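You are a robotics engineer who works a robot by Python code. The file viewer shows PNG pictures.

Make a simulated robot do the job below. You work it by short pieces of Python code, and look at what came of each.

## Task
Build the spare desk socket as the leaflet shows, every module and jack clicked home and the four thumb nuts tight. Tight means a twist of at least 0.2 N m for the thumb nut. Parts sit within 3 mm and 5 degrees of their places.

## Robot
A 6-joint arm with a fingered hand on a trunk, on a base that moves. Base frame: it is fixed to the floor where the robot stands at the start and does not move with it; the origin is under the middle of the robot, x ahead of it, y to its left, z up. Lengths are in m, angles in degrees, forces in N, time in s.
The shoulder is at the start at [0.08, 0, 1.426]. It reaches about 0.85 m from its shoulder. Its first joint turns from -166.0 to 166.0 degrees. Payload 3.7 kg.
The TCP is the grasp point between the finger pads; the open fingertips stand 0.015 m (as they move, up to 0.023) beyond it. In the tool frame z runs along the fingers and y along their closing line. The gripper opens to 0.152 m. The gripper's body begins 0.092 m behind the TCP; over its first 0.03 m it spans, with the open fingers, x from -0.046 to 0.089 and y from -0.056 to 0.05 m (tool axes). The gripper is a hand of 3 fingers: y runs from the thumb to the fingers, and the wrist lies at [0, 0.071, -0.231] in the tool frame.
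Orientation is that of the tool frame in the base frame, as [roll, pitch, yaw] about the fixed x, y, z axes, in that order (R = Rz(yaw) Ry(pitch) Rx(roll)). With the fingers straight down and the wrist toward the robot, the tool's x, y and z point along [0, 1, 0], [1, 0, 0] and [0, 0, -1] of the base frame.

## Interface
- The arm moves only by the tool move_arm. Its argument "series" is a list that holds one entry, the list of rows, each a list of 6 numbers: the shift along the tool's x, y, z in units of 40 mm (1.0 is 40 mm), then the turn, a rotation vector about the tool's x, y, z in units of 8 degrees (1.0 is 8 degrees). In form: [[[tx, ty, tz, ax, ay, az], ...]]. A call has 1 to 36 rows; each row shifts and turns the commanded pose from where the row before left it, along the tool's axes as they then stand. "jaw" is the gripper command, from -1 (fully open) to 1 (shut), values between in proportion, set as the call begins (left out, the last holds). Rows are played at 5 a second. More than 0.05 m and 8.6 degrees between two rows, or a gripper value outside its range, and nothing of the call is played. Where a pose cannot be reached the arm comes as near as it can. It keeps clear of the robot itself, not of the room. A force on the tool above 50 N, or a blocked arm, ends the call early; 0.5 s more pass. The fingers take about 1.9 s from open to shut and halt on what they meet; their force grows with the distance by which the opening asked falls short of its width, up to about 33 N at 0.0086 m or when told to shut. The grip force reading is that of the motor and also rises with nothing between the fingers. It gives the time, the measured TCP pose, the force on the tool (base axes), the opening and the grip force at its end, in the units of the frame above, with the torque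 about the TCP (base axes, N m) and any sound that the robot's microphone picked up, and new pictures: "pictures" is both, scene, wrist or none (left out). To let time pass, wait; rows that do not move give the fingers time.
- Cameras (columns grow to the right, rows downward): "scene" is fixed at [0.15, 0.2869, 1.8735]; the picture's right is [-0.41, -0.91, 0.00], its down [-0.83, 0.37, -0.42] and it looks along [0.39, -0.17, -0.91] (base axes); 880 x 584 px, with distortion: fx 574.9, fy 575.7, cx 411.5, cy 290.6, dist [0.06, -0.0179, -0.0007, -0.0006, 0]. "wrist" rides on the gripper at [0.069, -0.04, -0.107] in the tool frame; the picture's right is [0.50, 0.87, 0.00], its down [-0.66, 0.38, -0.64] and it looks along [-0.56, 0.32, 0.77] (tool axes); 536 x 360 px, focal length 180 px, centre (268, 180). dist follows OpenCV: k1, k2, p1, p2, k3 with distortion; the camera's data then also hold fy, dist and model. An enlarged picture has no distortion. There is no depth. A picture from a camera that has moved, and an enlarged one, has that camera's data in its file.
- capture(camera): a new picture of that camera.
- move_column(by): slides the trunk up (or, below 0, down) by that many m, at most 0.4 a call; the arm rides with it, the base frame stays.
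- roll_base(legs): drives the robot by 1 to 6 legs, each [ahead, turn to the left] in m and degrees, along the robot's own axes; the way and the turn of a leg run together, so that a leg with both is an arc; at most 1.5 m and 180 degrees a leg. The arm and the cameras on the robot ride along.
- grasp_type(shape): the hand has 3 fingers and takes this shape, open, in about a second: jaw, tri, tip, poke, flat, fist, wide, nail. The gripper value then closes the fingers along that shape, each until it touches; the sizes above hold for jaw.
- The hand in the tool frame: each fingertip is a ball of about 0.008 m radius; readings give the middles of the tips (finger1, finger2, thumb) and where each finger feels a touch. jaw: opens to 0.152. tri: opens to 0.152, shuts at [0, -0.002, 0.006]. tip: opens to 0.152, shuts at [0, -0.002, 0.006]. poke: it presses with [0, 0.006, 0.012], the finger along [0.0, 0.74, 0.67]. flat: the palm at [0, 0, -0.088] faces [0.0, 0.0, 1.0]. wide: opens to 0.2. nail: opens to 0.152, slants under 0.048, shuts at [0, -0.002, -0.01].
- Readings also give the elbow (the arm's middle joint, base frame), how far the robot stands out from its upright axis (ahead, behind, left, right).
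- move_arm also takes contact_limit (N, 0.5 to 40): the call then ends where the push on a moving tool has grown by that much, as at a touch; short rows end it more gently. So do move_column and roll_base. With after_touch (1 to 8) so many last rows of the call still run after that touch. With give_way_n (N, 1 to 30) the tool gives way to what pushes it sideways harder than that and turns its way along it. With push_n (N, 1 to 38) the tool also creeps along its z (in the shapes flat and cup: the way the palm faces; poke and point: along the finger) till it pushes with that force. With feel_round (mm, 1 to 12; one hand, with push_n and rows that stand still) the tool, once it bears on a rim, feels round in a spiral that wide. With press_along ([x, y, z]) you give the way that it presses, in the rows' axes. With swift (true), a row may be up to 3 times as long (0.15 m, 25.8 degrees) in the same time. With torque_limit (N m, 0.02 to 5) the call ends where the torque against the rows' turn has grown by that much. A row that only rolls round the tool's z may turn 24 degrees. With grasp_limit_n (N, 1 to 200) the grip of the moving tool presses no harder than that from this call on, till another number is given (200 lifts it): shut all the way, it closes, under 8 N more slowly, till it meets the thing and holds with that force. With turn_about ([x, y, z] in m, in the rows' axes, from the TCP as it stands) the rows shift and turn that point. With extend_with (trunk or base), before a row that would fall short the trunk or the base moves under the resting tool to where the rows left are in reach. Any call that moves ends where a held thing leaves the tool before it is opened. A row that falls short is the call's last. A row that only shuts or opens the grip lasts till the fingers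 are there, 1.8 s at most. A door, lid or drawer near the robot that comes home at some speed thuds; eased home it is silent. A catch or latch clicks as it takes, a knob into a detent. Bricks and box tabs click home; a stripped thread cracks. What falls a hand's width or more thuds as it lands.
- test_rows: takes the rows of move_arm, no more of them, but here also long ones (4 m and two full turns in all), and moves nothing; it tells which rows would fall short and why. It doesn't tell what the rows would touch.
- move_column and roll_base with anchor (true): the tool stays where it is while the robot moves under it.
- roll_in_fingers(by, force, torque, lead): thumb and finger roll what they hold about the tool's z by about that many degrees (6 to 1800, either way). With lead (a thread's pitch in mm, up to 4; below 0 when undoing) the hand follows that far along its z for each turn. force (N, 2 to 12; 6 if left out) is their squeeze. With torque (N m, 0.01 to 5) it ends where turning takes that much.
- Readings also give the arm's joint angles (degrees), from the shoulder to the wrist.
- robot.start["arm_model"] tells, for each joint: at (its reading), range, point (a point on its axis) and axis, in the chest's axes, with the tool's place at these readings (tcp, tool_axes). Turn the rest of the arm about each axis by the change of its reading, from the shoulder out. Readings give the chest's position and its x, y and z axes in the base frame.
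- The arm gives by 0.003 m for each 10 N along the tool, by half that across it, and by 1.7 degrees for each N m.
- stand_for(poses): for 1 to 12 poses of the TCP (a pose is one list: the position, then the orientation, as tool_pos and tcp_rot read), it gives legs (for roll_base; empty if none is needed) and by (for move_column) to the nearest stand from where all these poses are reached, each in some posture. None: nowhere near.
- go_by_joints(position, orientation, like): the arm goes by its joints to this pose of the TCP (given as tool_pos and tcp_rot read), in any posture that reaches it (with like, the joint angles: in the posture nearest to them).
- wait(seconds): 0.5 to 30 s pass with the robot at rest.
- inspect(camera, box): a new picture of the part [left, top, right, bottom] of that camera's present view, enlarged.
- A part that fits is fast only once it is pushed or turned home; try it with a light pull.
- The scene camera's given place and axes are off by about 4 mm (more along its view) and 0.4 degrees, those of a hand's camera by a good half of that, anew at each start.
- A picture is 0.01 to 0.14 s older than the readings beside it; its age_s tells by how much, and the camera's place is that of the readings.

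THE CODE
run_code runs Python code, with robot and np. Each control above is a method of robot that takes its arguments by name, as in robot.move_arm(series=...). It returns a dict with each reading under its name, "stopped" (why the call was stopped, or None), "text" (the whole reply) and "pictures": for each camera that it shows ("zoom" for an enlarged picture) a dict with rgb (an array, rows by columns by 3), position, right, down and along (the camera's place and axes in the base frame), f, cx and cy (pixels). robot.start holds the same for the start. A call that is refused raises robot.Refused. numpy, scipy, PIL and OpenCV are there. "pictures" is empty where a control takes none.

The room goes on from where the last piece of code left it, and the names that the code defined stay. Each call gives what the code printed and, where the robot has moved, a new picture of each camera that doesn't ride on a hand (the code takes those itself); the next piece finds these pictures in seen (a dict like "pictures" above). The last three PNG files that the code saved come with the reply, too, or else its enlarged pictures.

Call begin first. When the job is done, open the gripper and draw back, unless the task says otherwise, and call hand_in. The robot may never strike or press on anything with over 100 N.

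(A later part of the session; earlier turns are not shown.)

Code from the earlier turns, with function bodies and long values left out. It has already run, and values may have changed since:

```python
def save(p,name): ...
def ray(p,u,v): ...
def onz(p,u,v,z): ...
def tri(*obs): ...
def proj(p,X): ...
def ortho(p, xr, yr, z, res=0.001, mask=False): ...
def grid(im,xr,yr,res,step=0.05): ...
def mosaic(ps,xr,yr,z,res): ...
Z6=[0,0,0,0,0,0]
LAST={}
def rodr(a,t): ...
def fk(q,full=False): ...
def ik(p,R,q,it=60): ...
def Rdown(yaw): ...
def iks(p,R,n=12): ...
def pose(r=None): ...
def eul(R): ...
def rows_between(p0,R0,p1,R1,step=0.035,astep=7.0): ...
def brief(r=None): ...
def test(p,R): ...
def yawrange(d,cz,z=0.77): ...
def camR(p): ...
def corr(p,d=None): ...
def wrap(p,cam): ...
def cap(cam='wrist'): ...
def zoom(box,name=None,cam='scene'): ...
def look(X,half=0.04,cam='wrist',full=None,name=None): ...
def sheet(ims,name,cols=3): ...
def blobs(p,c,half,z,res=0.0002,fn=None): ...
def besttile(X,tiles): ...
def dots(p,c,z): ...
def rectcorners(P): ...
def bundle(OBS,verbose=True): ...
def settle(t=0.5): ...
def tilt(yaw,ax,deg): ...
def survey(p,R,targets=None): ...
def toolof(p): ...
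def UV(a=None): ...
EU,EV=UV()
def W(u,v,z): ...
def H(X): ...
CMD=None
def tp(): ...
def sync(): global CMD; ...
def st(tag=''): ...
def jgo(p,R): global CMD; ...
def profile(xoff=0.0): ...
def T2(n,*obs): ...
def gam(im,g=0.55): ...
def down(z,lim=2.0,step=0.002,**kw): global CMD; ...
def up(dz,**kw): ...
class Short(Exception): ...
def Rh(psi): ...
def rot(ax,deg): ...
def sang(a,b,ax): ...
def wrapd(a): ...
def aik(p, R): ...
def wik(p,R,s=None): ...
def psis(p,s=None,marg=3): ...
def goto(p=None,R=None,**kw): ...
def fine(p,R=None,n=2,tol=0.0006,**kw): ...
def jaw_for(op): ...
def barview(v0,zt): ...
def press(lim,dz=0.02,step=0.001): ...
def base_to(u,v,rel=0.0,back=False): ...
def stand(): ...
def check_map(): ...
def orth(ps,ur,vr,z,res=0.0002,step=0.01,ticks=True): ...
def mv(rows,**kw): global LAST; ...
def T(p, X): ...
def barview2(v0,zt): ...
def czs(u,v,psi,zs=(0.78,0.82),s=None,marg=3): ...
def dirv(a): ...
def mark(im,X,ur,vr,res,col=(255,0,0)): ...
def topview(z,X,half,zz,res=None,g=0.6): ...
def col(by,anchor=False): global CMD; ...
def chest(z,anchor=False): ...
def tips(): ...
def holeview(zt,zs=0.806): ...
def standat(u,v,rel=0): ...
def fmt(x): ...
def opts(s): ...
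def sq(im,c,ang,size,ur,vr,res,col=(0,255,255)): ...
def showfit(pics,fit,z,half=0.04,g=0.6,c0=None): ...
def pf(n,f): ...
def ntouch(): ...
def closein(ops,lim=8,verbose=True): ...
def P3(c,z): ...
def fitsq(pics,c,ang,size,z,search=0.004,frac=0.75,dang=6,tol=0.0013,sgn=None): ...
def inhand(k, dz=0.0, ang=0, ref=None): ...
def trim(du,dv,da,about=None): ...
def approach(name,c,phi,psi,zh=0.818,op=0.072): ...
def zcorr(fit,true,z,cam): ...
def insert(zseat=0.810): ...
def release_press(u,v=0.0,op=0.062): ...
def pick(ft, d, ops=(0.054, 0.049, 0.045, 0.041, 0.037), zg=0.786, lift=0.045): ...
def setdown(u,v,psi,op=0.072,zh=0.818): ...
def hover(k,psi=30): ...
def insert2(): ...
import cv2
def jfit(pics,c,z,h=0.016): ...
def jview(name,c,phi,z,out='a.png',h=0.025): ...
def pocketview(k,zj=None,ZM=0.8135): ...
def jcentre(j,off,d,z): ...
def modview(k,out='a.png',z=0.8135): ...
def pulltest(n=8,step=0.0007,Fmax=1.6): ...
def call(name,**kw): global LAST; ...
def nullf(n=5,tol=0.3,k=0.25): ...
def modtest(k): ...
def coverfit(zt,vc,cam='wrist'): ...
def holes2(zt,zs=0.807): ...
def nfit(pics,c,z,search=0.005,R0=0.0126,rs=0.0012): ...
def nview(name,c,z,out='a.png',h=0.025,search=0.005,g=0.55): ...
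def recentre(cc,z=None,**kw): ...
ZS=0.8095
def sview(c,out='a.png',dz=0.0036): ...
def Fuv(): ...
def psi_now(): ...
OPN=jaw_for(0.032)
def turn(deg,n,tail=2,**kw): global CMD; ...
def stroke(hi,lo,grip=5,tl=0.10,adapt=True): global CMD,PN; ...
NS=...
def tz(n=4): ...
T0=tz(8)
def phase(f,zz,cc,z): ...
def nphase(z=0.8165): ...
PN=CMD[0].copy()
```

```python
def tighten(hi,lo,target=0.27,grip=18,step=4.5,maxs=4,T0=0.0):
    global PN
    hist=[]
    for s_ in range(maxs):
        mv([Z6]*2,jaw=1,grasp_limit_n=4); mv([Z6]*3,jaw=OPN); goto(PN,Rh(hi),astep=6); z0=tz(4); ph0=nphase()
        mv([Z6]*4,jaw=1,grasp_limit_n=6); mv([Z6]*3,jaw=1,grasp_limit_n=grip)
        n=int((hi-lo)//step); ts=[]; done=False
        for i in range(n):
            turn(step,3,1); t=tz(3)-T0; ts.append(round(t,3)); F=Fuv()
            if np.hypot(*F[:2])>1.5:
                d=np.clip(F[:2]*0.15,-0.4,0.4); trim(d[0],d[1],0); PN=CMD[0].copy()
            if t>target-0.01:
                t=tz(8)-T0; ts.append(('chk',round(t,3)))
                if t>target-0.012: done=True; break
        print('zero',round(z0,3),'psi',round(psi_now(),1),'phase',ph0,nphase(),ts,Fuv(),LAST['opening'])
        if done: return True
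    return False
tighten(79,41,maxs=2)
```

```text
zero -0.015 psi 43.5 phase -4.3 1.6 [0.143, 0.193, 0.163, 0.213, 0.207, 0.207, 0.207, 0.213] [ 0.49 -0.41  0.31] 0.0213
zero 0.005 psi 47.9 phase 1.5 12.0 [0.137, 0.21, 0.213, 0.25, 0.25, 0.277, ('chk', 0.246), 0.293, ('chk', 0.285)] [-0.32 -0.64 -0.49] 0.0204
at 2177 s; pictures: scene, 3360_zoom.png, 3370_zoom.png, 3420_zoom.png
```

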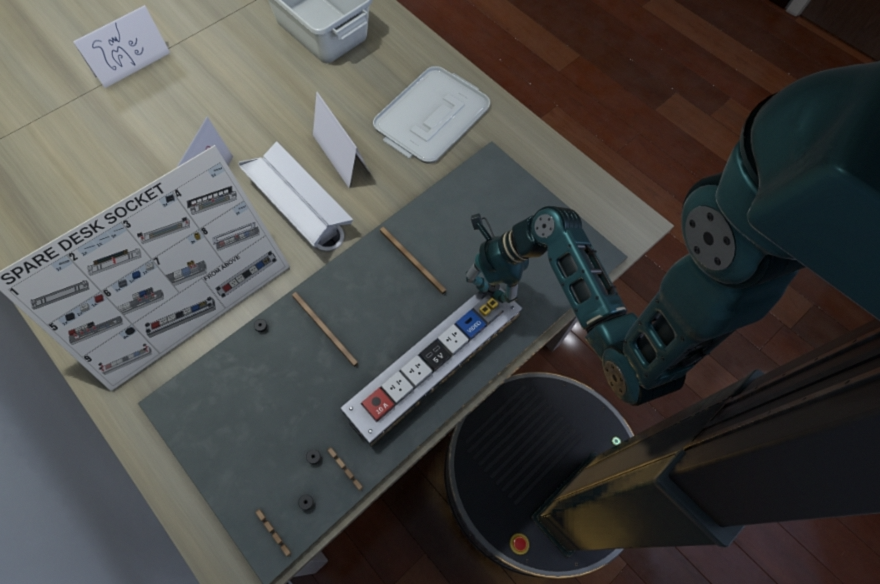

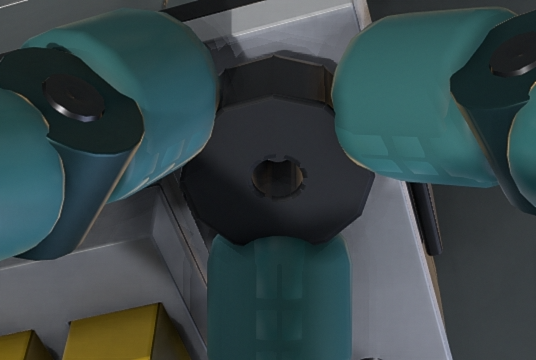

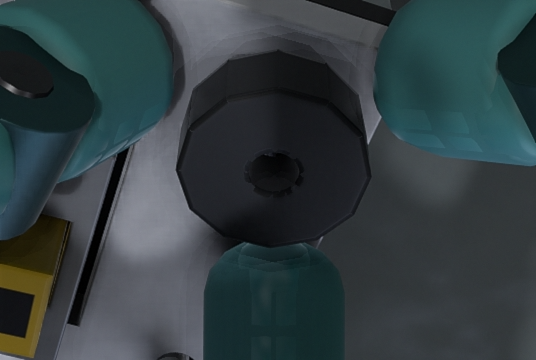

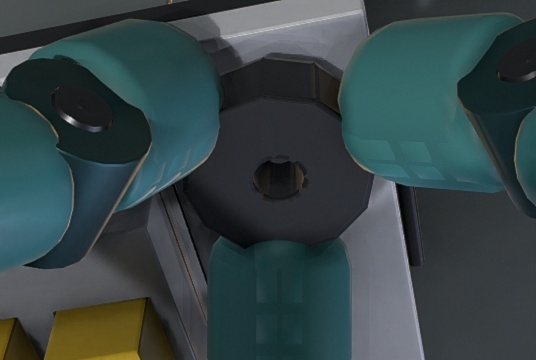

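```python
mv([Z6]*2,jaw=1,grasp_limit_n=4); mv([Z6]*3,jaw=OPN); up(0.03,step=0.006)
goto(W(0.17,0.10,0.97),Rh(45),step=0.02); settle()
def studs_scene(out='a.png',z=0.8095):
    ims=[]
    for u in (-0.1875,0.1875):
        z_=look(W(u,0,0.81),0.04,cam='scene'); ims.append(gam(orth([z_],(u-0.035,u+0.035),(-0.055,0.055),z,0.00017),0.7))
    sheet(ims,out,2)
studs_scene()
poses=[(0.1875,-0.0283,-21,(0.817,0.86)),(0.1875,-0.0283,19,(0.817,0.86)),(-0.1875,0.0283,40,(0.817,0.86)),(-0.1875,0.0283,90,(0.817,0.86)),(-0.1875,-0.0283,90,(0.817,0.86)),(-0.1875,-0.0283,140,(0.817,0.86)),(-0.2143,0.2935,60,(0.775,0.82)),(-0.2928,0.015,85,(0.775,0.82)),(-0.3505,-0.039,85,(0.775,0.82))]
for su,sv in [(-0.05,-0.33),(-0.1,-0.33),(-0.1,-0.36)]:
    s_=standat(su,sv); print(su,sv,[czs(u,v,psi,zs,s_) and tuple(float(x) for x in czs(u,v,psi,zs,s_)) for u,v,psi,zs in poses])
```

```text
-0.05 -0.33 [(1.215, 1.475), (1.29, 1.475), (1.245, 1.475), (1.29, 1.475), (1.285, 1.475), (1.455, 1.475), (1.1, 1.32), (1.185, 1.475), (1.165, 1.475)]
-0.1 -0.33 [(1.205, 1.475), (1.295, 1.475), (1.225, 1.475), (1.325, 1.475), (1.325, 1.475), None, (1.1, 1.33), (1.205, 1.475), (1.185, 1.475)]
-0.1 -0.36 [(1.195, 1.475), (1.275, 1.475), (1.215, 1.475), (1.32, 1.475), (1.325, 1.475), None, (1.1, 1.28), (1.205, 1.475), (1.18, 1.475)]
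at 2184 s; pictures: scene, a.png
```

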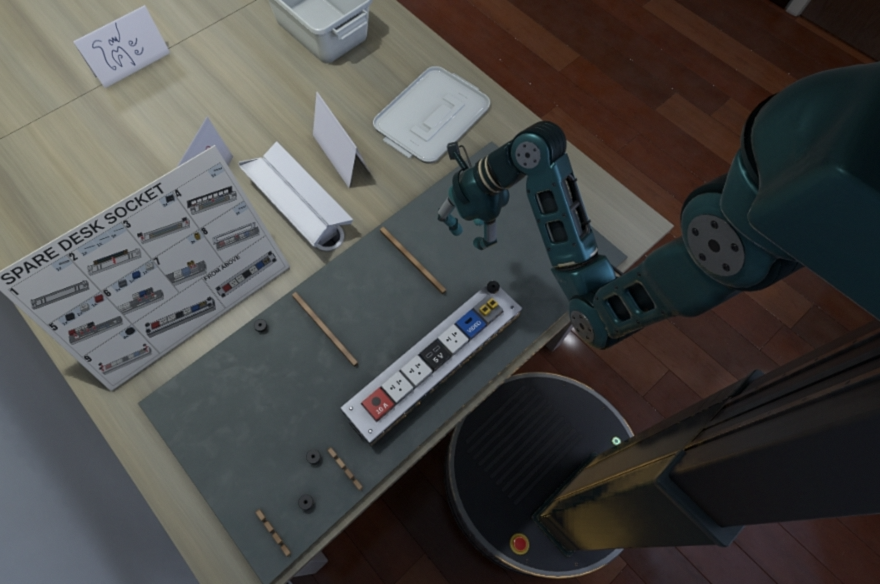

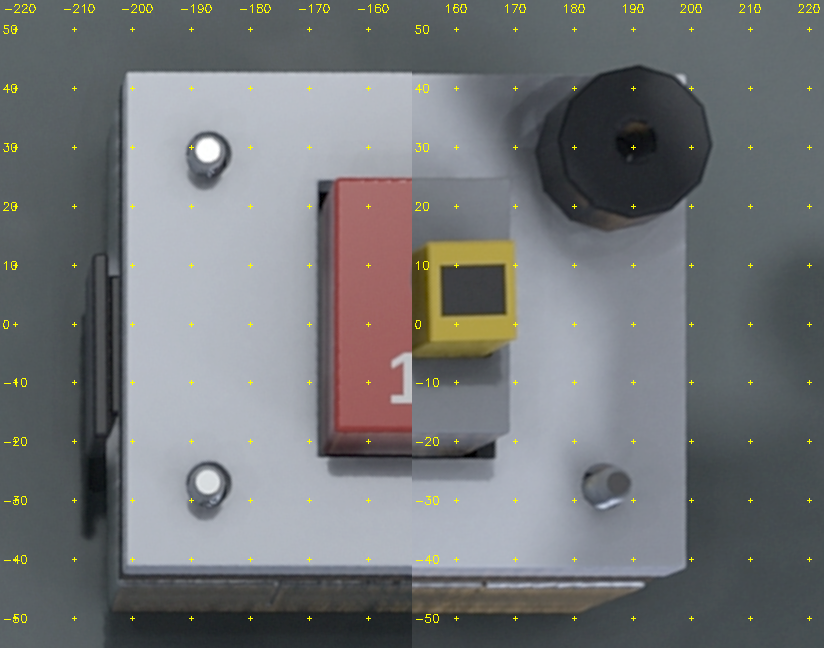

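```python
goto(W(0.17,0.08,1.0),Rh(45),step=0.02)
base_to(-0.055,-0.33,back=True); st(); print(stand())
for (u,v) in [(0.1875,-0.0283),(-0.1875,0.0283),(-0.1875,-0.0283),(-0.2928,0.0155),(-0.3505,-0.0386)]:
    for cz in (1.40,1.46):
        print(u,v,cz,psis(W(u,v,0.78 if u<-0.2 else 0.82),stand()[:3]+(cz,)),psis(W(u,v,0.86),stand()[:3]+(cz,)))
```

```text
[[0, -84.46377529663084], [-0.21741136387846732, 0], [0, 84.09377529663084]]
None [0.1185, 0.0486, 16.3] [-0.0580546  -0.32713097  0.        ]
 H [-37.8  61.5 999.5] cmd-meas [0. 0. 0.] rot [179.81   0.12 -28.97] F [0.3, 0.04, 0.02] open 0.0303 grip 0.0 q [14.1, 3.2, 0.0, 131.2, 35.0, -107.4, 140.4]
(0.1173, 0.0512, np.float64(16.534065494288924), 1.4097)
0.1875 -0.0283 1.4 [[-158, -56], [-40, 62]] [[-146, -58], [-40, 48]]
0.1875 -0.0283 1.46 [[-180, -56], [-42, 102], [160, 178]] [[-166, -56], [-40, 70]]
-0.1875 0.0283 1.4 [[-82, 16], [32, 132]] [[-70, 16], [34, 118]]
-0.1875 0.0283 1.46 [[-112, 18], [32, 162]] [[-90, 18], [32, 138]]
-0.1875 -0.0283 1.4 [[-72, 22], [38, 132]] [[-60, 22], [38, 120]]
-0.1875 -0.0283 1.46 [[-96, 24], [36, 158]] [[-78, 24], [38, 138]]
-0.2928 0.0155 1.4 [[-180, -180], [-96, 34], [50, 178]] [[-58, 32], [50, 140]]
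-0.2928 0.0155 1.46 [[-180, -180], [-98, 36], [48, 178]] [[-82, 34], [50, 164]]
-0.3505 -0.0386 1.4 [[-180, -162], [-88, 46], [62, 178]] [[-46, 44], [64, 154]]
-0.3505 -0.0386 1.46 [[-180, -176], [-76, 48], [60, 178]] [[-180, -180], [-70, 46], [62, 178]]
at 2194 s; pictures: scene
```

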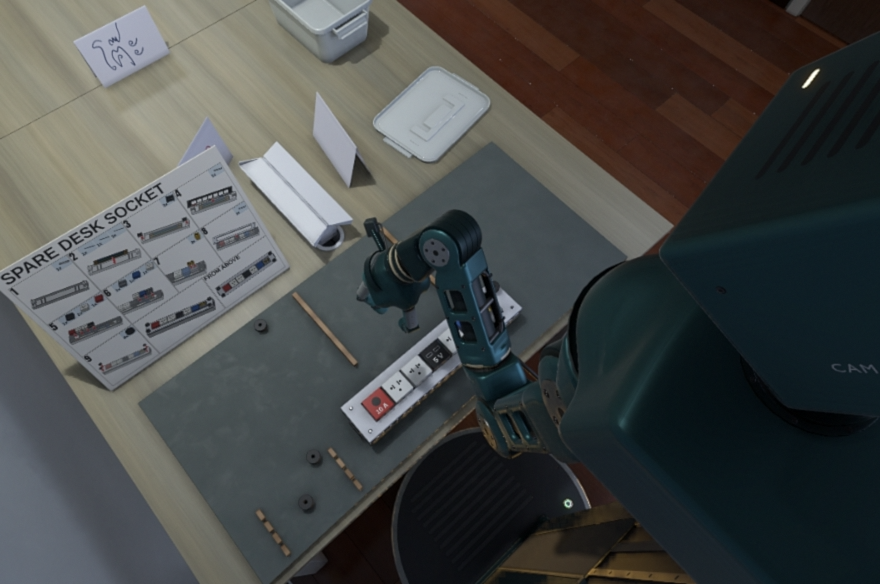

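```python
def nfit2(pics,c,z,search=0.005): return nfit(pics,c,z,search,0.0125,0.0008)
def getnut(c,psi):
    goto(P3(c,0.86),Rh(psi),step=0.02,astep=5,jaw=jaw_for(0.040))
    r=goto(P3(c,0.797),step=0.008,contact_limit=2); assert not r['stopped']; settle()
    cc,r_,i1,f=nview('N',c,0.774,None)
    recentre(cc,0.782)
    mv([Z6]*3,jaw=jaw_for(0.035))
    r=down(0.770,1.0,0.0006); settle(); st(); tips(); assert CMD[0][2]<0.7785
    up(0.0004)
    closein((0.031,0.027,0.023,0.019),lim=6,verbose=False); assert ntouch()==3
    up(0.010,step=0.002); settle(); p,R=st(); tips()
    cc,r_,i2,f=nview('N',H(p)[:2],p[2]-0.0018,None); sheet([i1,i2,f['rgb']],'b.png',3)
def sview(c,out='a.png',dz=0.0018):
    settle(); p,R=tp(); f=cap()
    zn=look(p-[0,0,dz],0.024,full=f); cc,r=nfit([zn,f],H(p)[:2],p[2]-dz,0.003,0.0127,0.0006)
    zs=look(P3(c,ZS),0.02,full=f)
    h=0.012;ur=(cc[0]-h,cc[0]+h);vr=(cc[1]-h,cc[1]+h);res=h/250
    im=np.ascontiguousarray(gam(orth([zs,f],ur,vr,ZS,res,ticks=False),0.8))
    for k in range(-11,12):
        x=int(250+k*0.001/res); cv2.line(im,(x,247),(x,253),(255,0,255),1); cv2.line(im,(247,x),(253,x),(255,0,255),1)
    cv2.circle(im,(250,250),int(0.00275/res),(0,255,0),1)
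    print('nut',(cc*1e3).round(2),'R',round(r*1e3,2),'rel tcp',((cc-H(p)[:2])*1e3).round(2),'z',round(p[2]*1e3,1),'cmd z',round(CMD[0][2]*1e3,1))
    if out: sheet([im,f],out,2)
    return im,f,cc
goto(W(-0.15,0.07,0.90),Rh(70),step=0.02,astep=5)
chest(1.455,True); settle(); sync()
getnut((-0.2928,0.0145),88)
goto(np.r_[CMD[0][:2],0.858],step=0.01)
SC=(-0.1872,-0.0275)
goto(P3(SC,0.858),Rh(60),step=0.012,astep=4); tips()
i1,f1,c1=sview(SC,None)
goto(None,Rh(136),astep=5)
i2,f2,c2=sview(SC,None); sheet([i1,i2,f2['rgb']],'a.png',3)
```

```text
chest [0.1188, 0.0512, 1.4545]
N [-289.7    14.75] R 12.4 tcp [-293.5   14.9  797.1] cam [-329.6   85.6  903.4]
stop: stopped in row 14: the force on the tool changed by as much as was asked; the commanded pose now lies on the row's line, as far along as the tool got
 H [-291.9   15.   775. ] cmd-meas [ 0. -0.  0.] rot [-179.93   -0.03   15.02] F [-0.05, -0.04, 0.39] open 0.0363 grip 0.0 q [-32.9, 5.0, 0.0, 67.8, 40.4, -55.0, 105.8]
  r [26.1 24.7 25.9] z [6.  6.2 6.4] touch [0, 0, 0] open 0.0363 grip 0.0
  r [18.3 17.9 18.4] z [5.3 5.4 4.9] touch [1, 1, 1] open 0.0256 grip 6.0
 H [-290.5   15.5  785.5] cmd-meas [-1.4 -0.6 -0. ] rot [179.97  -0.05  15.18] F [-0.06, 0.5, -0.25] open 0.0256 grip 5.4 q [-32.9, 4.2, 0.0, 71.1, 39.3, -56.9, 107.7]
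  r [18.3 17.9 18.4] z [5.3 5.4 4.9] touch [1, 1, 1] open 0.0256 grip 5.4
N [-289.65   14.59] R 12.6 tcp [-290.5   15.5  785.5] cam [-327.    86.   891.8]
  r [18.3 17.9 18.4] z [5.3 5.4 4.9] touch [1, 1, 1] open 0.0256 grip 5.8
nut [-185.07  -28.94] R 13.0 rel tcp [ 0.15 -1.05] z 857.9 cmd z 858.0
nut [-184.7   -27.44] R 12.9 rel tcp [ 1.2 -0.3] z 858.7 cmd z 858.0
at 2229 s; pictures: scene, b.png, a.png
```

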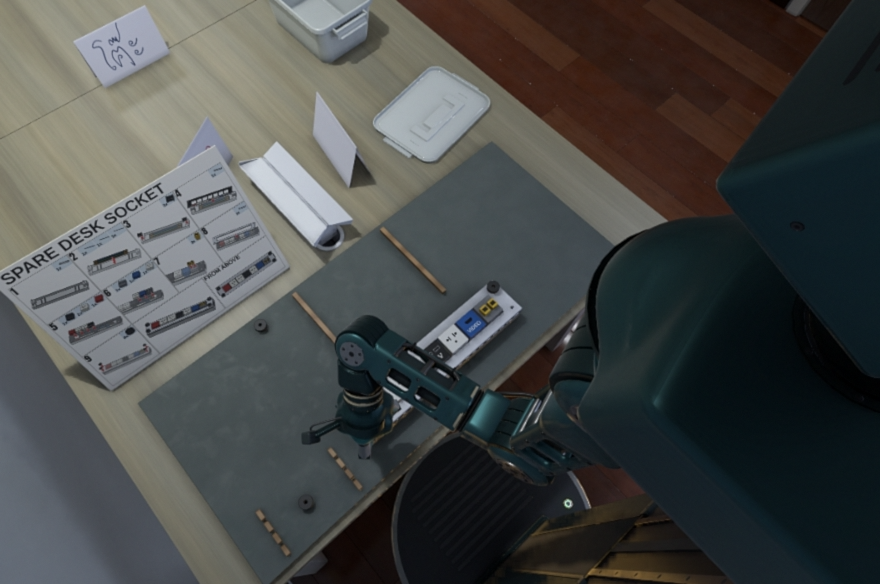

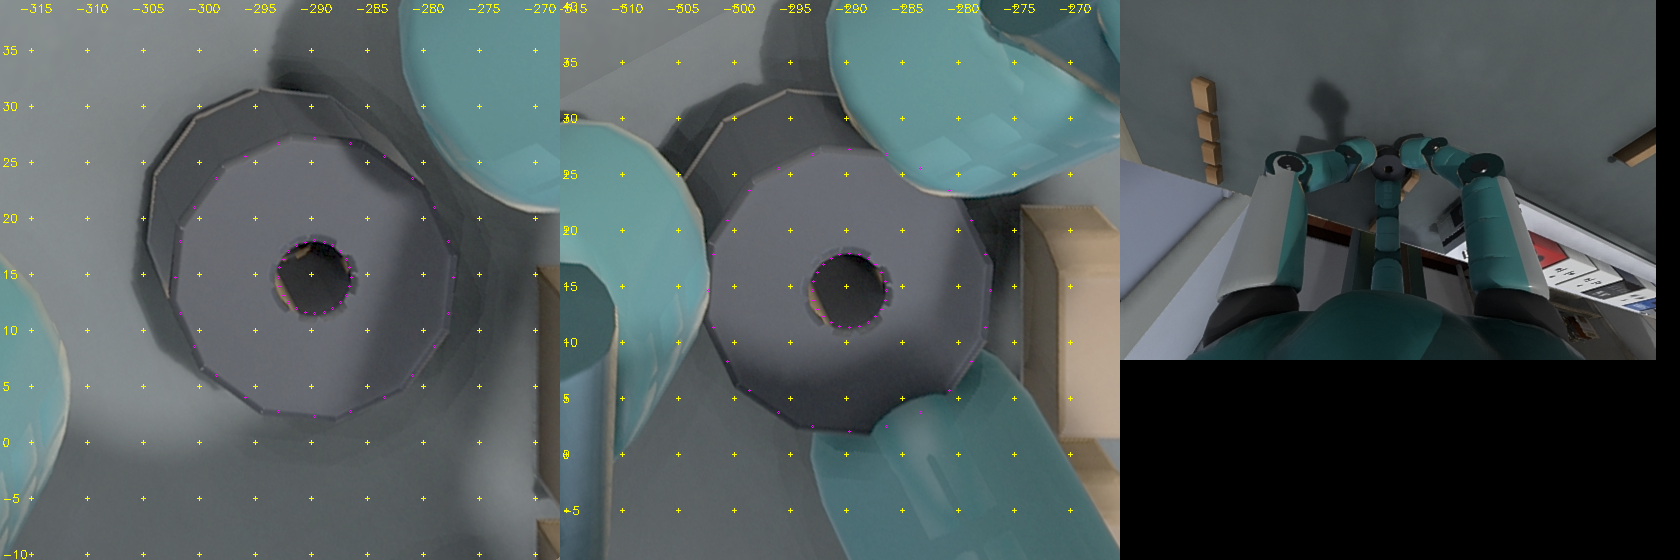

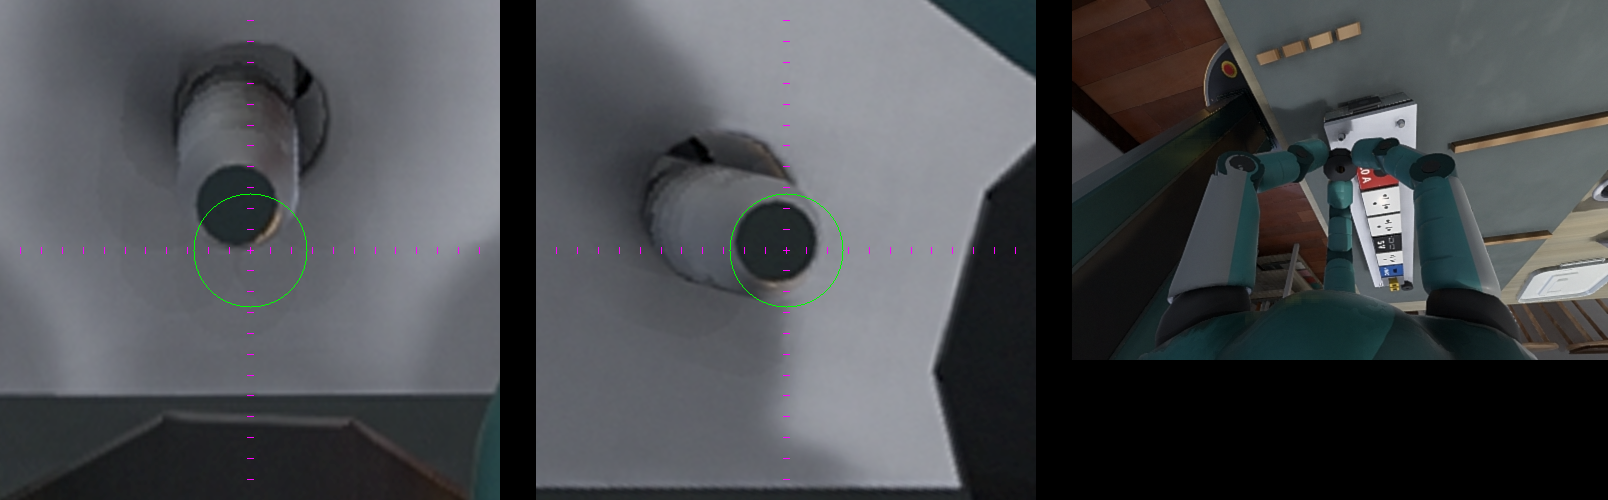

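```python
def start_nut(hi,lo):
    goto(np.r_[CMD[0][:2],0.829],Rh(hi),step=0.004,contact_limit=1.5)
    r=down(0.818,1.5,0.0005); settle(); st(); print(Fuv())
    for i in range(2):
        mv([Z6]*6,push_n=2.5); print((H(tp()[0])*1e3).round(1),Fuv())
    for i in range(2):
        mv([[0,0,0,0,0,(hi-lo)/2/8/4]]*4+[Z6]*3,push_n=2.5); print(round(psi_now(),1),(H(tp()[0])*1e3).round(1),Fuv(),LAST['ft_torque'])
    sync(); up(0.0008); nullf(4,0.7,0.3); z0=pulltest(4,0.0006,1.2); ok=LAST['mean force'][2]<-1.0
    goto(np.r_[CMD[0][:2],z0]); settle(); tips()
    nview('N',H(CMD[0])[:2],0.8225)
    return ok
trim(-0.4,0.5,0)
print(start_nut(138,95))
```

```text
stop: stopped in row 14: the force on the tool changed by as much as was asked; the commanded pose now lies on the row's line, as far along as the tool got
 H [-185.9  -26.4  823. ] cmd-meas [0.1 0.1 0.1] rot [179.89  -0.23  65.36] F [-0.12, -0.26, 0.36] open 0.0247 grip 5.9 q [-17.2, -1.6, 0.0, 86.6, 34.7, -105.5, 61.5]
[ 0.21 -0.19  0.36]
[-185.6  -27.4  820.3] [ 0.72 -0.99  0.57]
[-185.7  -27.3  820.4] [ 1.75 -1.46  1.96]
116.8 [-186.   -25.9  820.8] [ 0.86 -0.14  1.93] [-0.01, 0.01, 0.01]
95.6 [-186.2  -27.1  821.2] [-0.25 -0.08  2.22] [0.0, -0.02, 0.0]
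force uv [-0.25  0.28] 0.6
[(np.float64(0.6), 0.37), (np.float64(1.2), -1.75)]
  r [18.3 18.8 19.5] z [5.3 4.8 4.7] touch [1, 1, 1] open 0.0244 grip 5.7
N [-185.15  -24.44] R 12.2 tcp [-184.9  -26.   820.8] cam [-230.    39.2  927.1]
True
at 2249 s; pictures: scene, a.png
```

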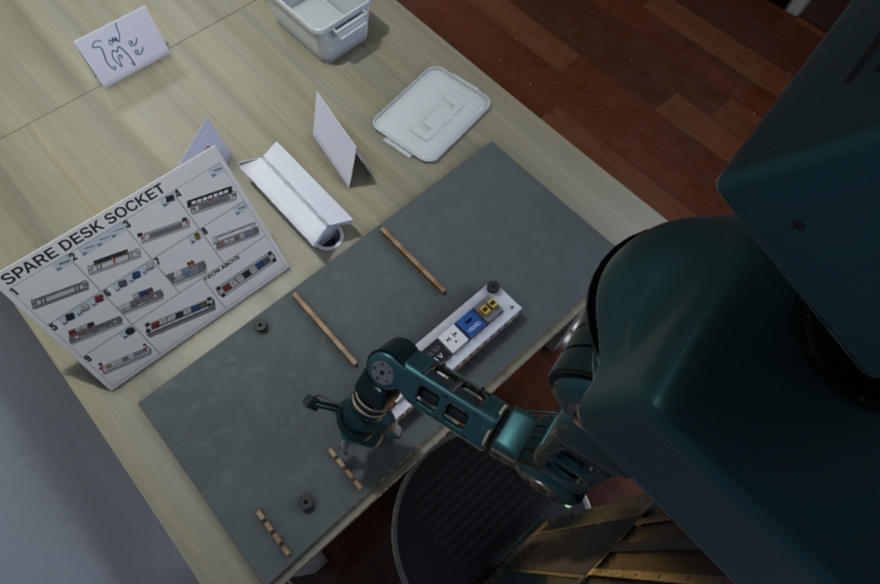

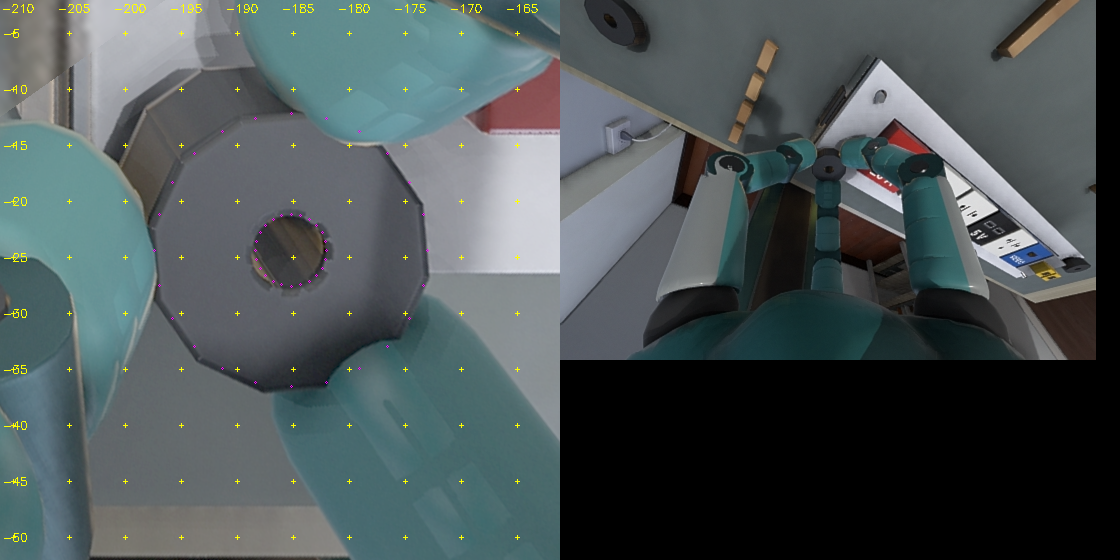

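```python
def rundown(hi,lo,n=45):
    global PN,NS
    mv([Z6]*2,jaw=1,grasp_limit_n=2); mv([Z6]*3,jaw=OPN); tips()
    goto(None,Rh((hi+lo)/2),astep=5)
    r=down(0.813,1.0,0.0005); settle(); st(); up(0.001); PN=CMD[0].copy(); NS=0
    for i in range(n):
        NS+=1
        if stroke(hi,lo,grip=5): break
    print(); print(NS,H(PN)); settle(); print(Fuv(),LAST['ft_torque']); tips()
    nview('N',H(CMD[0])[:2],0.8165)
rundown(138,95)
```

```text
r [25.3 24.1 23.9] z [6.  6.1 5.8] touch [0, 0, 0] open 0.0312 grip 0.1
stop: stopped in row 7: the force on the tool changed by as much as was asked; the commanded pose now lies on the row's line, as far along as the tool got
 H [-185.6  -24.1  817.8] cmd-meas [ 0.  -0.   0.1] rot [179.83  -0.34  43.63] F [-0.03, 0.19, 0.24] open 0.0315 grip 0.1 q [-15.3, -5.6, 0.0, 89.7, 39.0, -92.6, 76.9]
0 3 0 0.0205 [0.36 0.09 0.35] 0.05 | 0 3 0 0.0226 [ 0.57 -0.11 -0.07] 0.05 | 0 3 0 0.0236 [ 1.88  1.46 -0.2 ] 0.02 | 1 3 0 0.0191 [-0.89  2.25  0.13] 0.03 | 0 3 0 0.0212 [ 1.63 -1.46  0.01] 0.04 | 0 3 0 0.0221 [2.62 1.44 0.09] 0.04 | 0 3 0 0.0198 [-0.41 -0.27  0.07] 0.07 | 0 3 0 0.02 [-0.2  -0.82 -0.02] 0.04 | 0 3 0 0.0215 [-0.03 -0.36  0.01] 0.07 | 0 3 0 0.0189 [-0.63 -0.84  0.09] 0.0 | 0 3 0 0.0217 [-1.12  0.37  0.14] 0.04 | 0 3 0 0.0189 [-0.26 -0.41 -0.04] 0.02 | 0 3 0 0.0211 [-0.73  0.29  0.37] 0.03 | 0 3 0 0.0204 [-0.48  0.    0.01] 0.01 | 0 3 0 0.02 [-0.93  0.76  0.11] 0.02 | 0 3 0 0.021 [0.37 0.3  0.11] 0.04 | 0 3 0 0.0211 [ 1.71  1.32 -0.26] 0.0 | 0 3 0 0.0224 [-1.2  -1.18  0.  ] 0.02 | 0 3 0 0.0216 [ 0.33 -0.08 -0.15] 0.03 | 0 3 0 0.0219 [ 0.4  -0.59  0.24] 0.02 | 0 3 0 0.02 [-0.2  -0.05  0.28] 0.03 | 0 3 0 0.0216 [-1.64 -1.4   0.01] 0.06 | 0 3 0 0.0219 [-0.03 -0.53  0.13] 0.03 | 0 3 0 0.0194 [-1.92 -1.33  0.12] -0.02 | 0 3 0 0.0219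 [-1.78  1.42  0.19] 0.03 | 0 3 0 0.0217 [-0.87  0.53 -0.41] 0.02 | 0 3 0 0.0233 [-0.43  1.8   0.32] 0.0 | 0 3 0 0.0216 [-0.69  1.04  0.18] 0.04 | 0 3 0 0.0215 [0.8  0.8  0.01] 0.04 | 0 3 0 0.0208 [0.09 0.   0.26] 0.03 | 0 3 0 0.0209 [-0.04 -0.29 -0.33] 0.0 | 0 3 0 0.0217 [-0.97 -0.61  0.08] 0.01 | 0 3 0 0.0184 [-2.63 -1.2  -0.03] 0.06 | 0 3 0 0.0207 [-0.79 -0.33  0.06] 0.06 | 0 3 0 0.0211 [-0.55  0.36 -0.3 ] 0.1 | touch 0 3 op 0.0198 F [-0.58 -0.09 -0.04] None tz 0.01 0.06 psi 113.7 stopped in row 4: the torque grew by the amount asked; the commanded pose is now the measured one

36 [-0.18517818 -0.02337921  0.81892251]
[-0.97  0.8  -0.1 ] [-0.01, 0.01, 0.09]
  r [19.2 18.8 17.3] z [6.  5.8 6.4] touch [1, 1, 1] open 0.0198 grip 5.0
N [-185.23  -25.83] R 12.5 tcp [-184.7  -26.   816.9] cam [-248.4   22.2  922.8]
at 2502 s; pictures: scene, a.png
```

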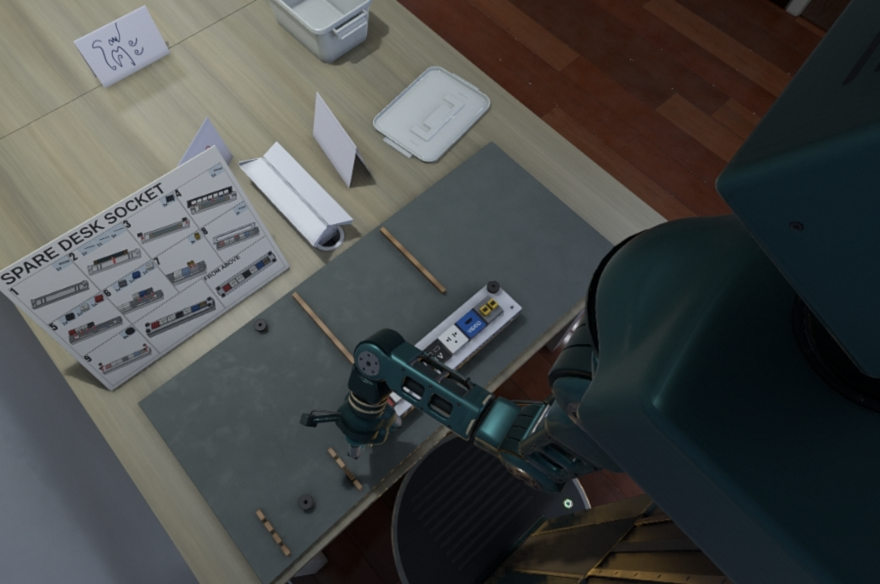

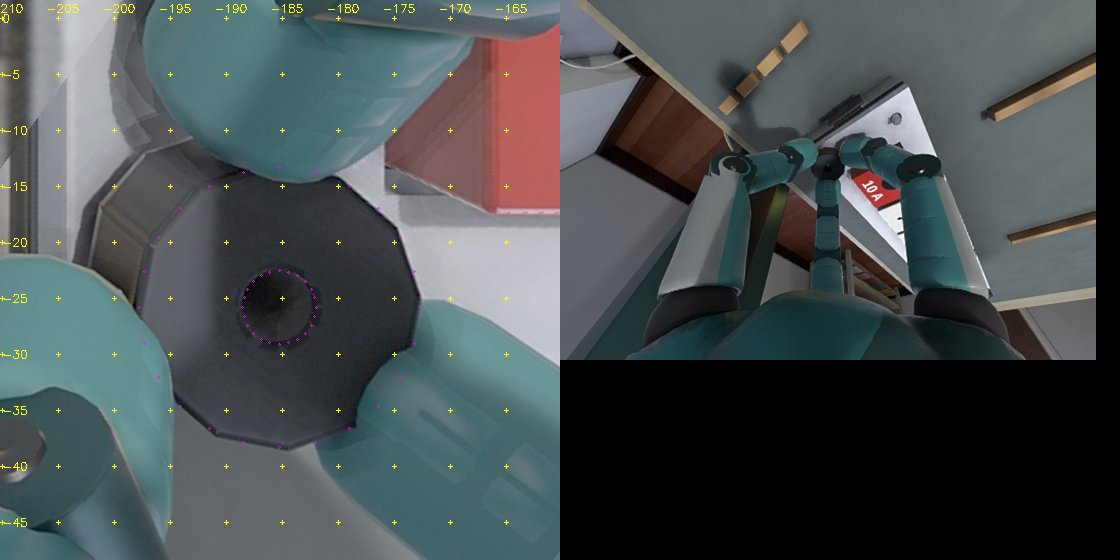

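```python
print(tighten(138,95,maxs=5))
nview('N',H(tp()[0])[:2],0.8165);
```

```text
Traceback (most recent call last):
  File "code196", line 1, in <module>
    print(tighten(138,95,maxs=5))
          ~~~~~~~^^^^^^^^^^^^^^^
  File "code190", line 15, in tighten
    print('zero',round(z0,3),'psi',round(psi_now(),1),'phase',ph0,nphase(),ts,Fuv(),LAST['opening'])
                                                                              ~~~^^
  File "code179", line 2, in Fuv
    F=np.array(LAST['mean force']); return np.round([F@EU,F@EV,F[2]],2)
               ~~~~^^^^^^^^^^^^^^
KeyError: 'mean force'
at 2542 s; pictures: scene, 3765_zoom.png, 3811_zoom.png
```

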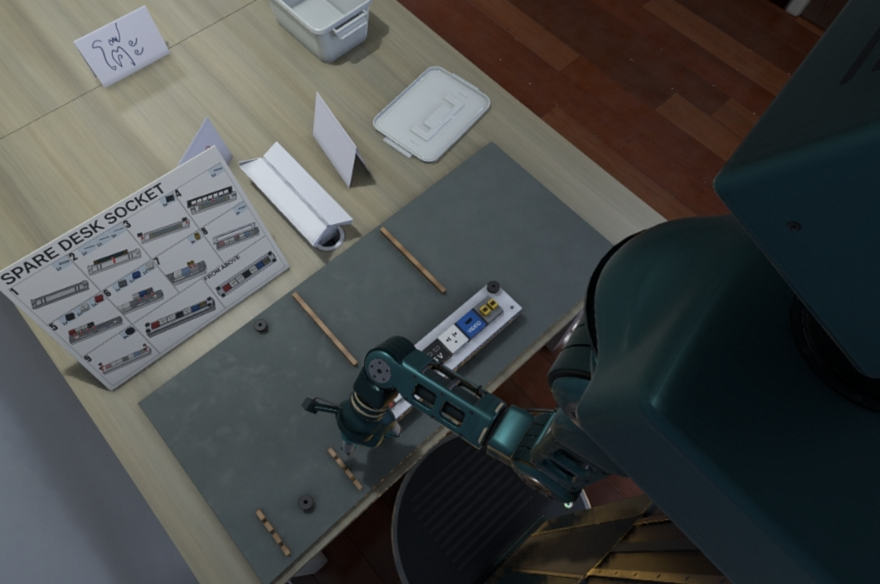

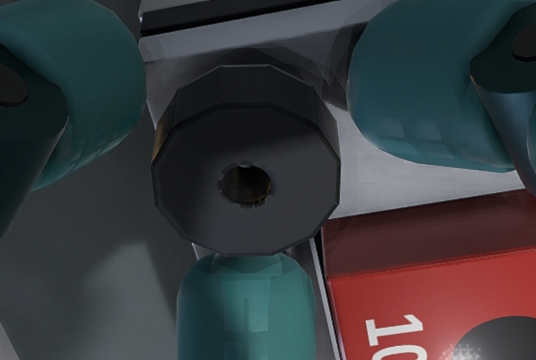

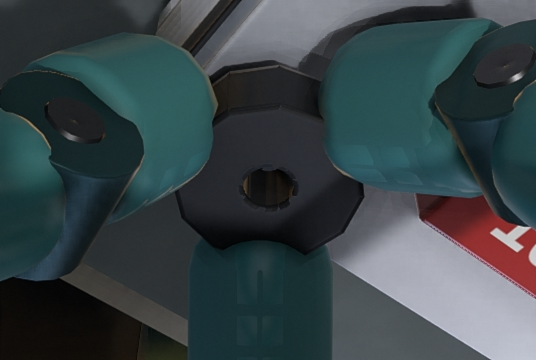

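```python
def Fuv():
    F=np.array(LAST.get('mean force',LAST['ft_force'])); return np.round([F@EU,F@EV,F[2]],2)
print('now',round(tz(5),3),Fuv())
def centre_on_nut(mid,z=0.8165):
    global PN
    mv([Z6]*2,jaw=1,grasp_limit_n=4); mv([Z6]*3,jaw=OPN); goto(None,Rh(mid),astep=6); settle()
    p,R=tp(); f=cap(); zz=look(P3(H(p)[:2],z),0.024,full=f); cc,r=nfit([zz,f],H(p)[:2],z,0.004,0.0125,0.0006)
    d=(cc-H(p)[:2])*1e3; print('offset',d.round(2),'R',round(r*1e3,1),'z',round(p[2]*1e3,1),end=' ')
    trim(d[0],d[1],0); PN=CMD[0].copy(); settle()
centre_on_nut(116)
print(tighten(136,96,maxs=5))
nview('N',H(tp()[0])[:2],0.8165);
```

```text
now 0.168 [-1.92  1.59 -0.16]
offset [0.95 0.2 ] R 12.8 z 818.6 zero -0.008 psi 100.5 phase -12.2 -8.9 [0.093, 0.187, 0.21, 0.203, 0.213, 0.237, 0.213, 0.22] [ 0.88  0.4  -2.58] 0.0161
zero 0.007 psi 105.0 phase -7.7 8.9 [0.14, 0.227, 0.253, 0.21, 0.253, 0.273, ('chk', 0.258), 0.297, ('chk', 0.26)] [-0.42  0.23 -0.32] 0.0199
True
N [-185.4   -26.01] R 12.7 tcp [-187.2  -27.2  818.6] cam [-243.    29.8  924.6]
at 2626 s; pictures: scene, a.png
```

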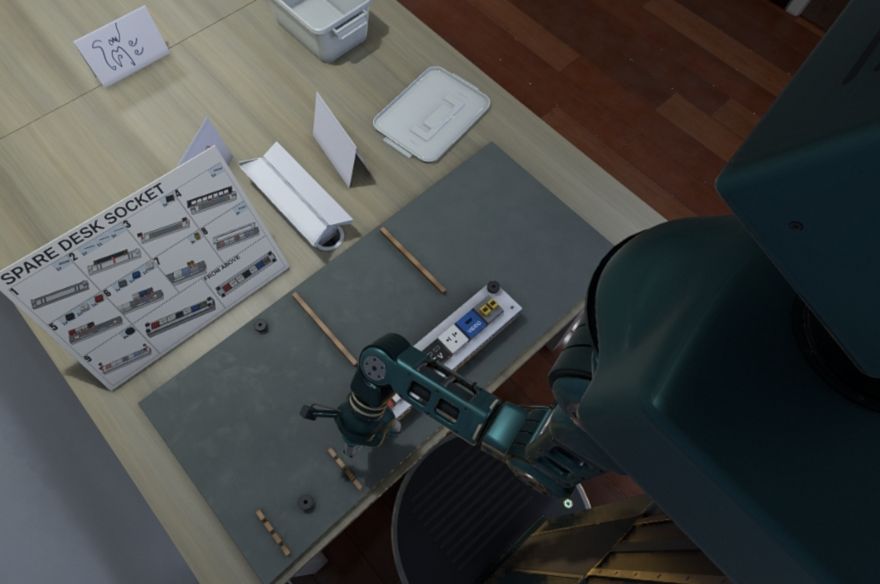

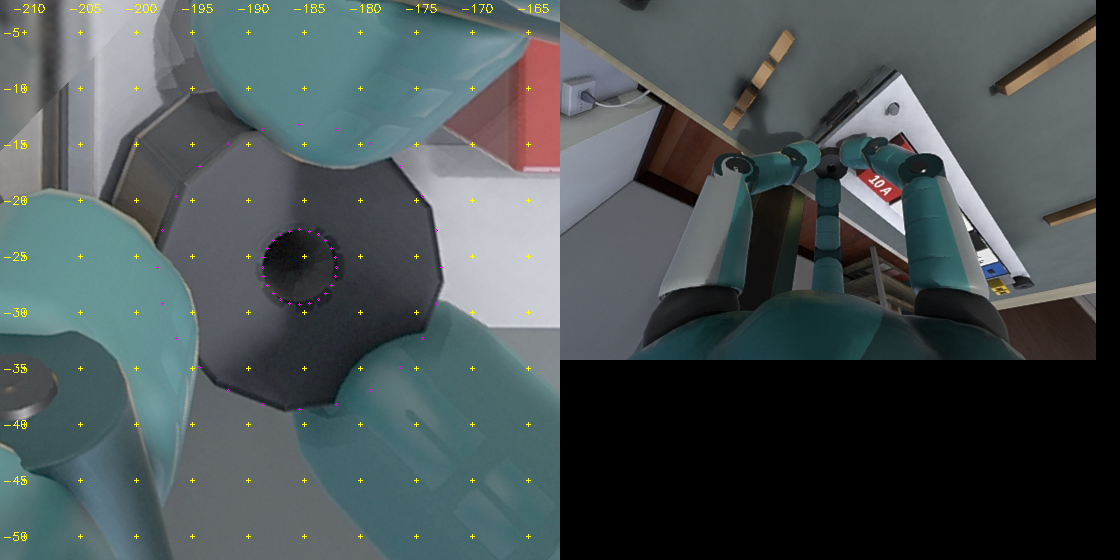

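```python
mv([Z6]*2,jaw=1,grasp_limit_n=4); mv([Z6]*3,jaw=OPN); sync(); up(0.035,step=0.006)
getnut((-0.349,-0.039),85)
goto(np.r_[CMD[0][:2],0.858],step=0.01)
SC=(-0.1860,0.0295)
goto(P3(SC,0.858),Rh(130),step=0.012,astep=4); tips()
i1,f1,c1=sview(SC,None,0.0005)
goto(None,Rh(50),astep=5)
i2,f2,c2=sview(SC,None,0.0005); sheet([i1,i2,f2['rgb']],'a.png',3)
```

```text
N [-348.   -39.2] R 12.5 tcp [-350.1  -37.7  796.3] cam [-383.    34.8  902.5]
stop: stopped in row 12: the force on the tool changed by as much as was asked; the commanded pose now lies on the row's line, as far along as the tool got
 H [-347.1  -38.9  775.6] cmd-meas [-0.1  0.1 -0. ] rot [-179.86    0.21   12.47] F [0.03, 0.22, 0.6] open 0.0339 grip 0.1 q [-48.2, 3.3, 0.0, 69.9, 34.1, -45.0, 123.8]
  r [25.6 26.4 26.3] z [6.4 6.5 6.1] touch [0, 0, 0] open 0.0339 grip 0.1
  r [19.1 18.3 18.2] z [5.7 5.6 6. ] touch [1, 1, 1] open 0.0236 grip 5.5
 H [-346.4  -39.   786.2] cmd-meas [-0.8  0.3 -0.2] rot [-179.95    0.07   12.53] F [0.12, -0.22, 0.23] open 0.0236 grip 6.1 q [-48.1, 2.6, 0.0, 73.3, 32.7, -47.2, 125.7]
  r [19.1 18.3 18.2] z [5.7 5.6 6. ] touch [1, 1, 1] open 0.0236 grip 6.1
N [-347.05  -39.85] R 12.8 tcp [-346.4  -39.   786.2] cam [-379.4   33.3  892.4]
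  r [18.1 18.2 18.2] z [5.7 4.9 6. ] touch [1, 1, 1] open 0.0227 grip 5.7
nut [-187.32   29.2 ] R 12.8 rel tcp [-1.2  -0.75] z 858.0 cmd z 858.0
nut [-185.62   30.2 ] R 12.7 rel tcp [-0.9  0.9] z 858.8 cmd z 858.0
at 2661 s; pictures: scene, b.png, a.png
```

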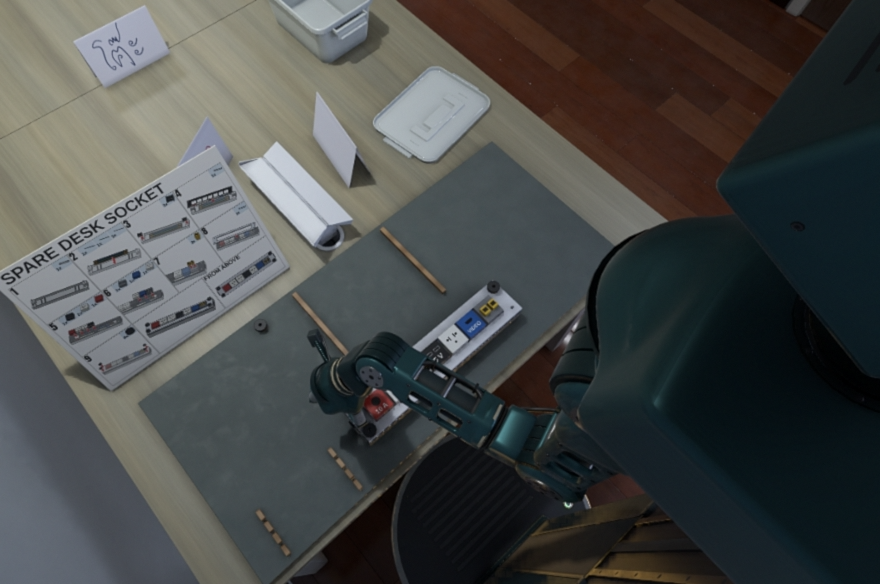

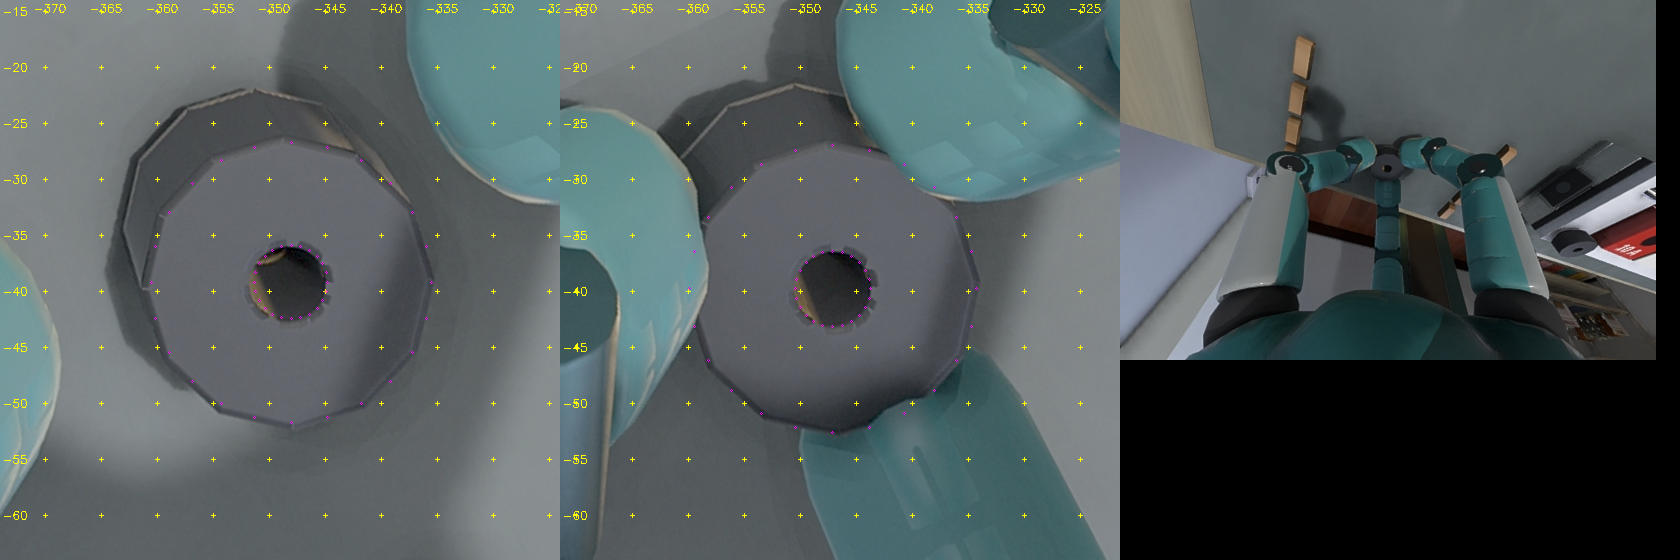

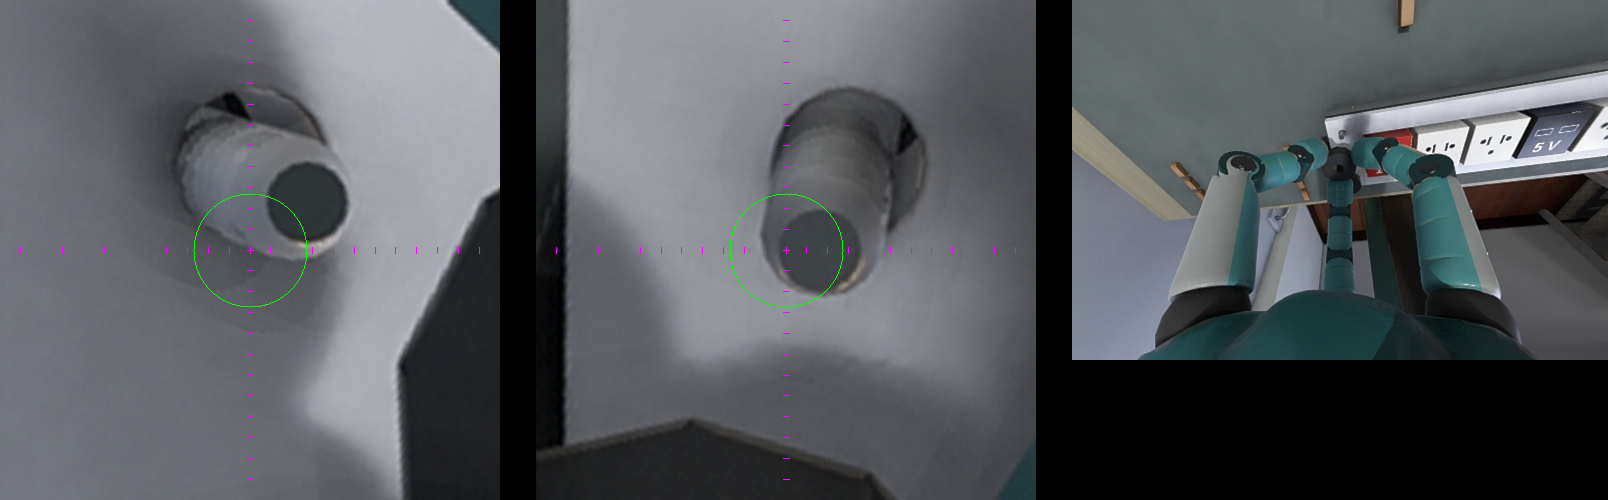

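```python
goto(None,Rh(85),astep=5); trim(1.8,2.1,0)
i2,f2,c2=sview(SC,'b.png',0.0012)
```

```text
nut [-184.32   31.79] R 12.9 rel tcp [-0.9 -0.3] z 858.9 cmd z 858.0
at 2664 s; pictures: scene, b.png
```

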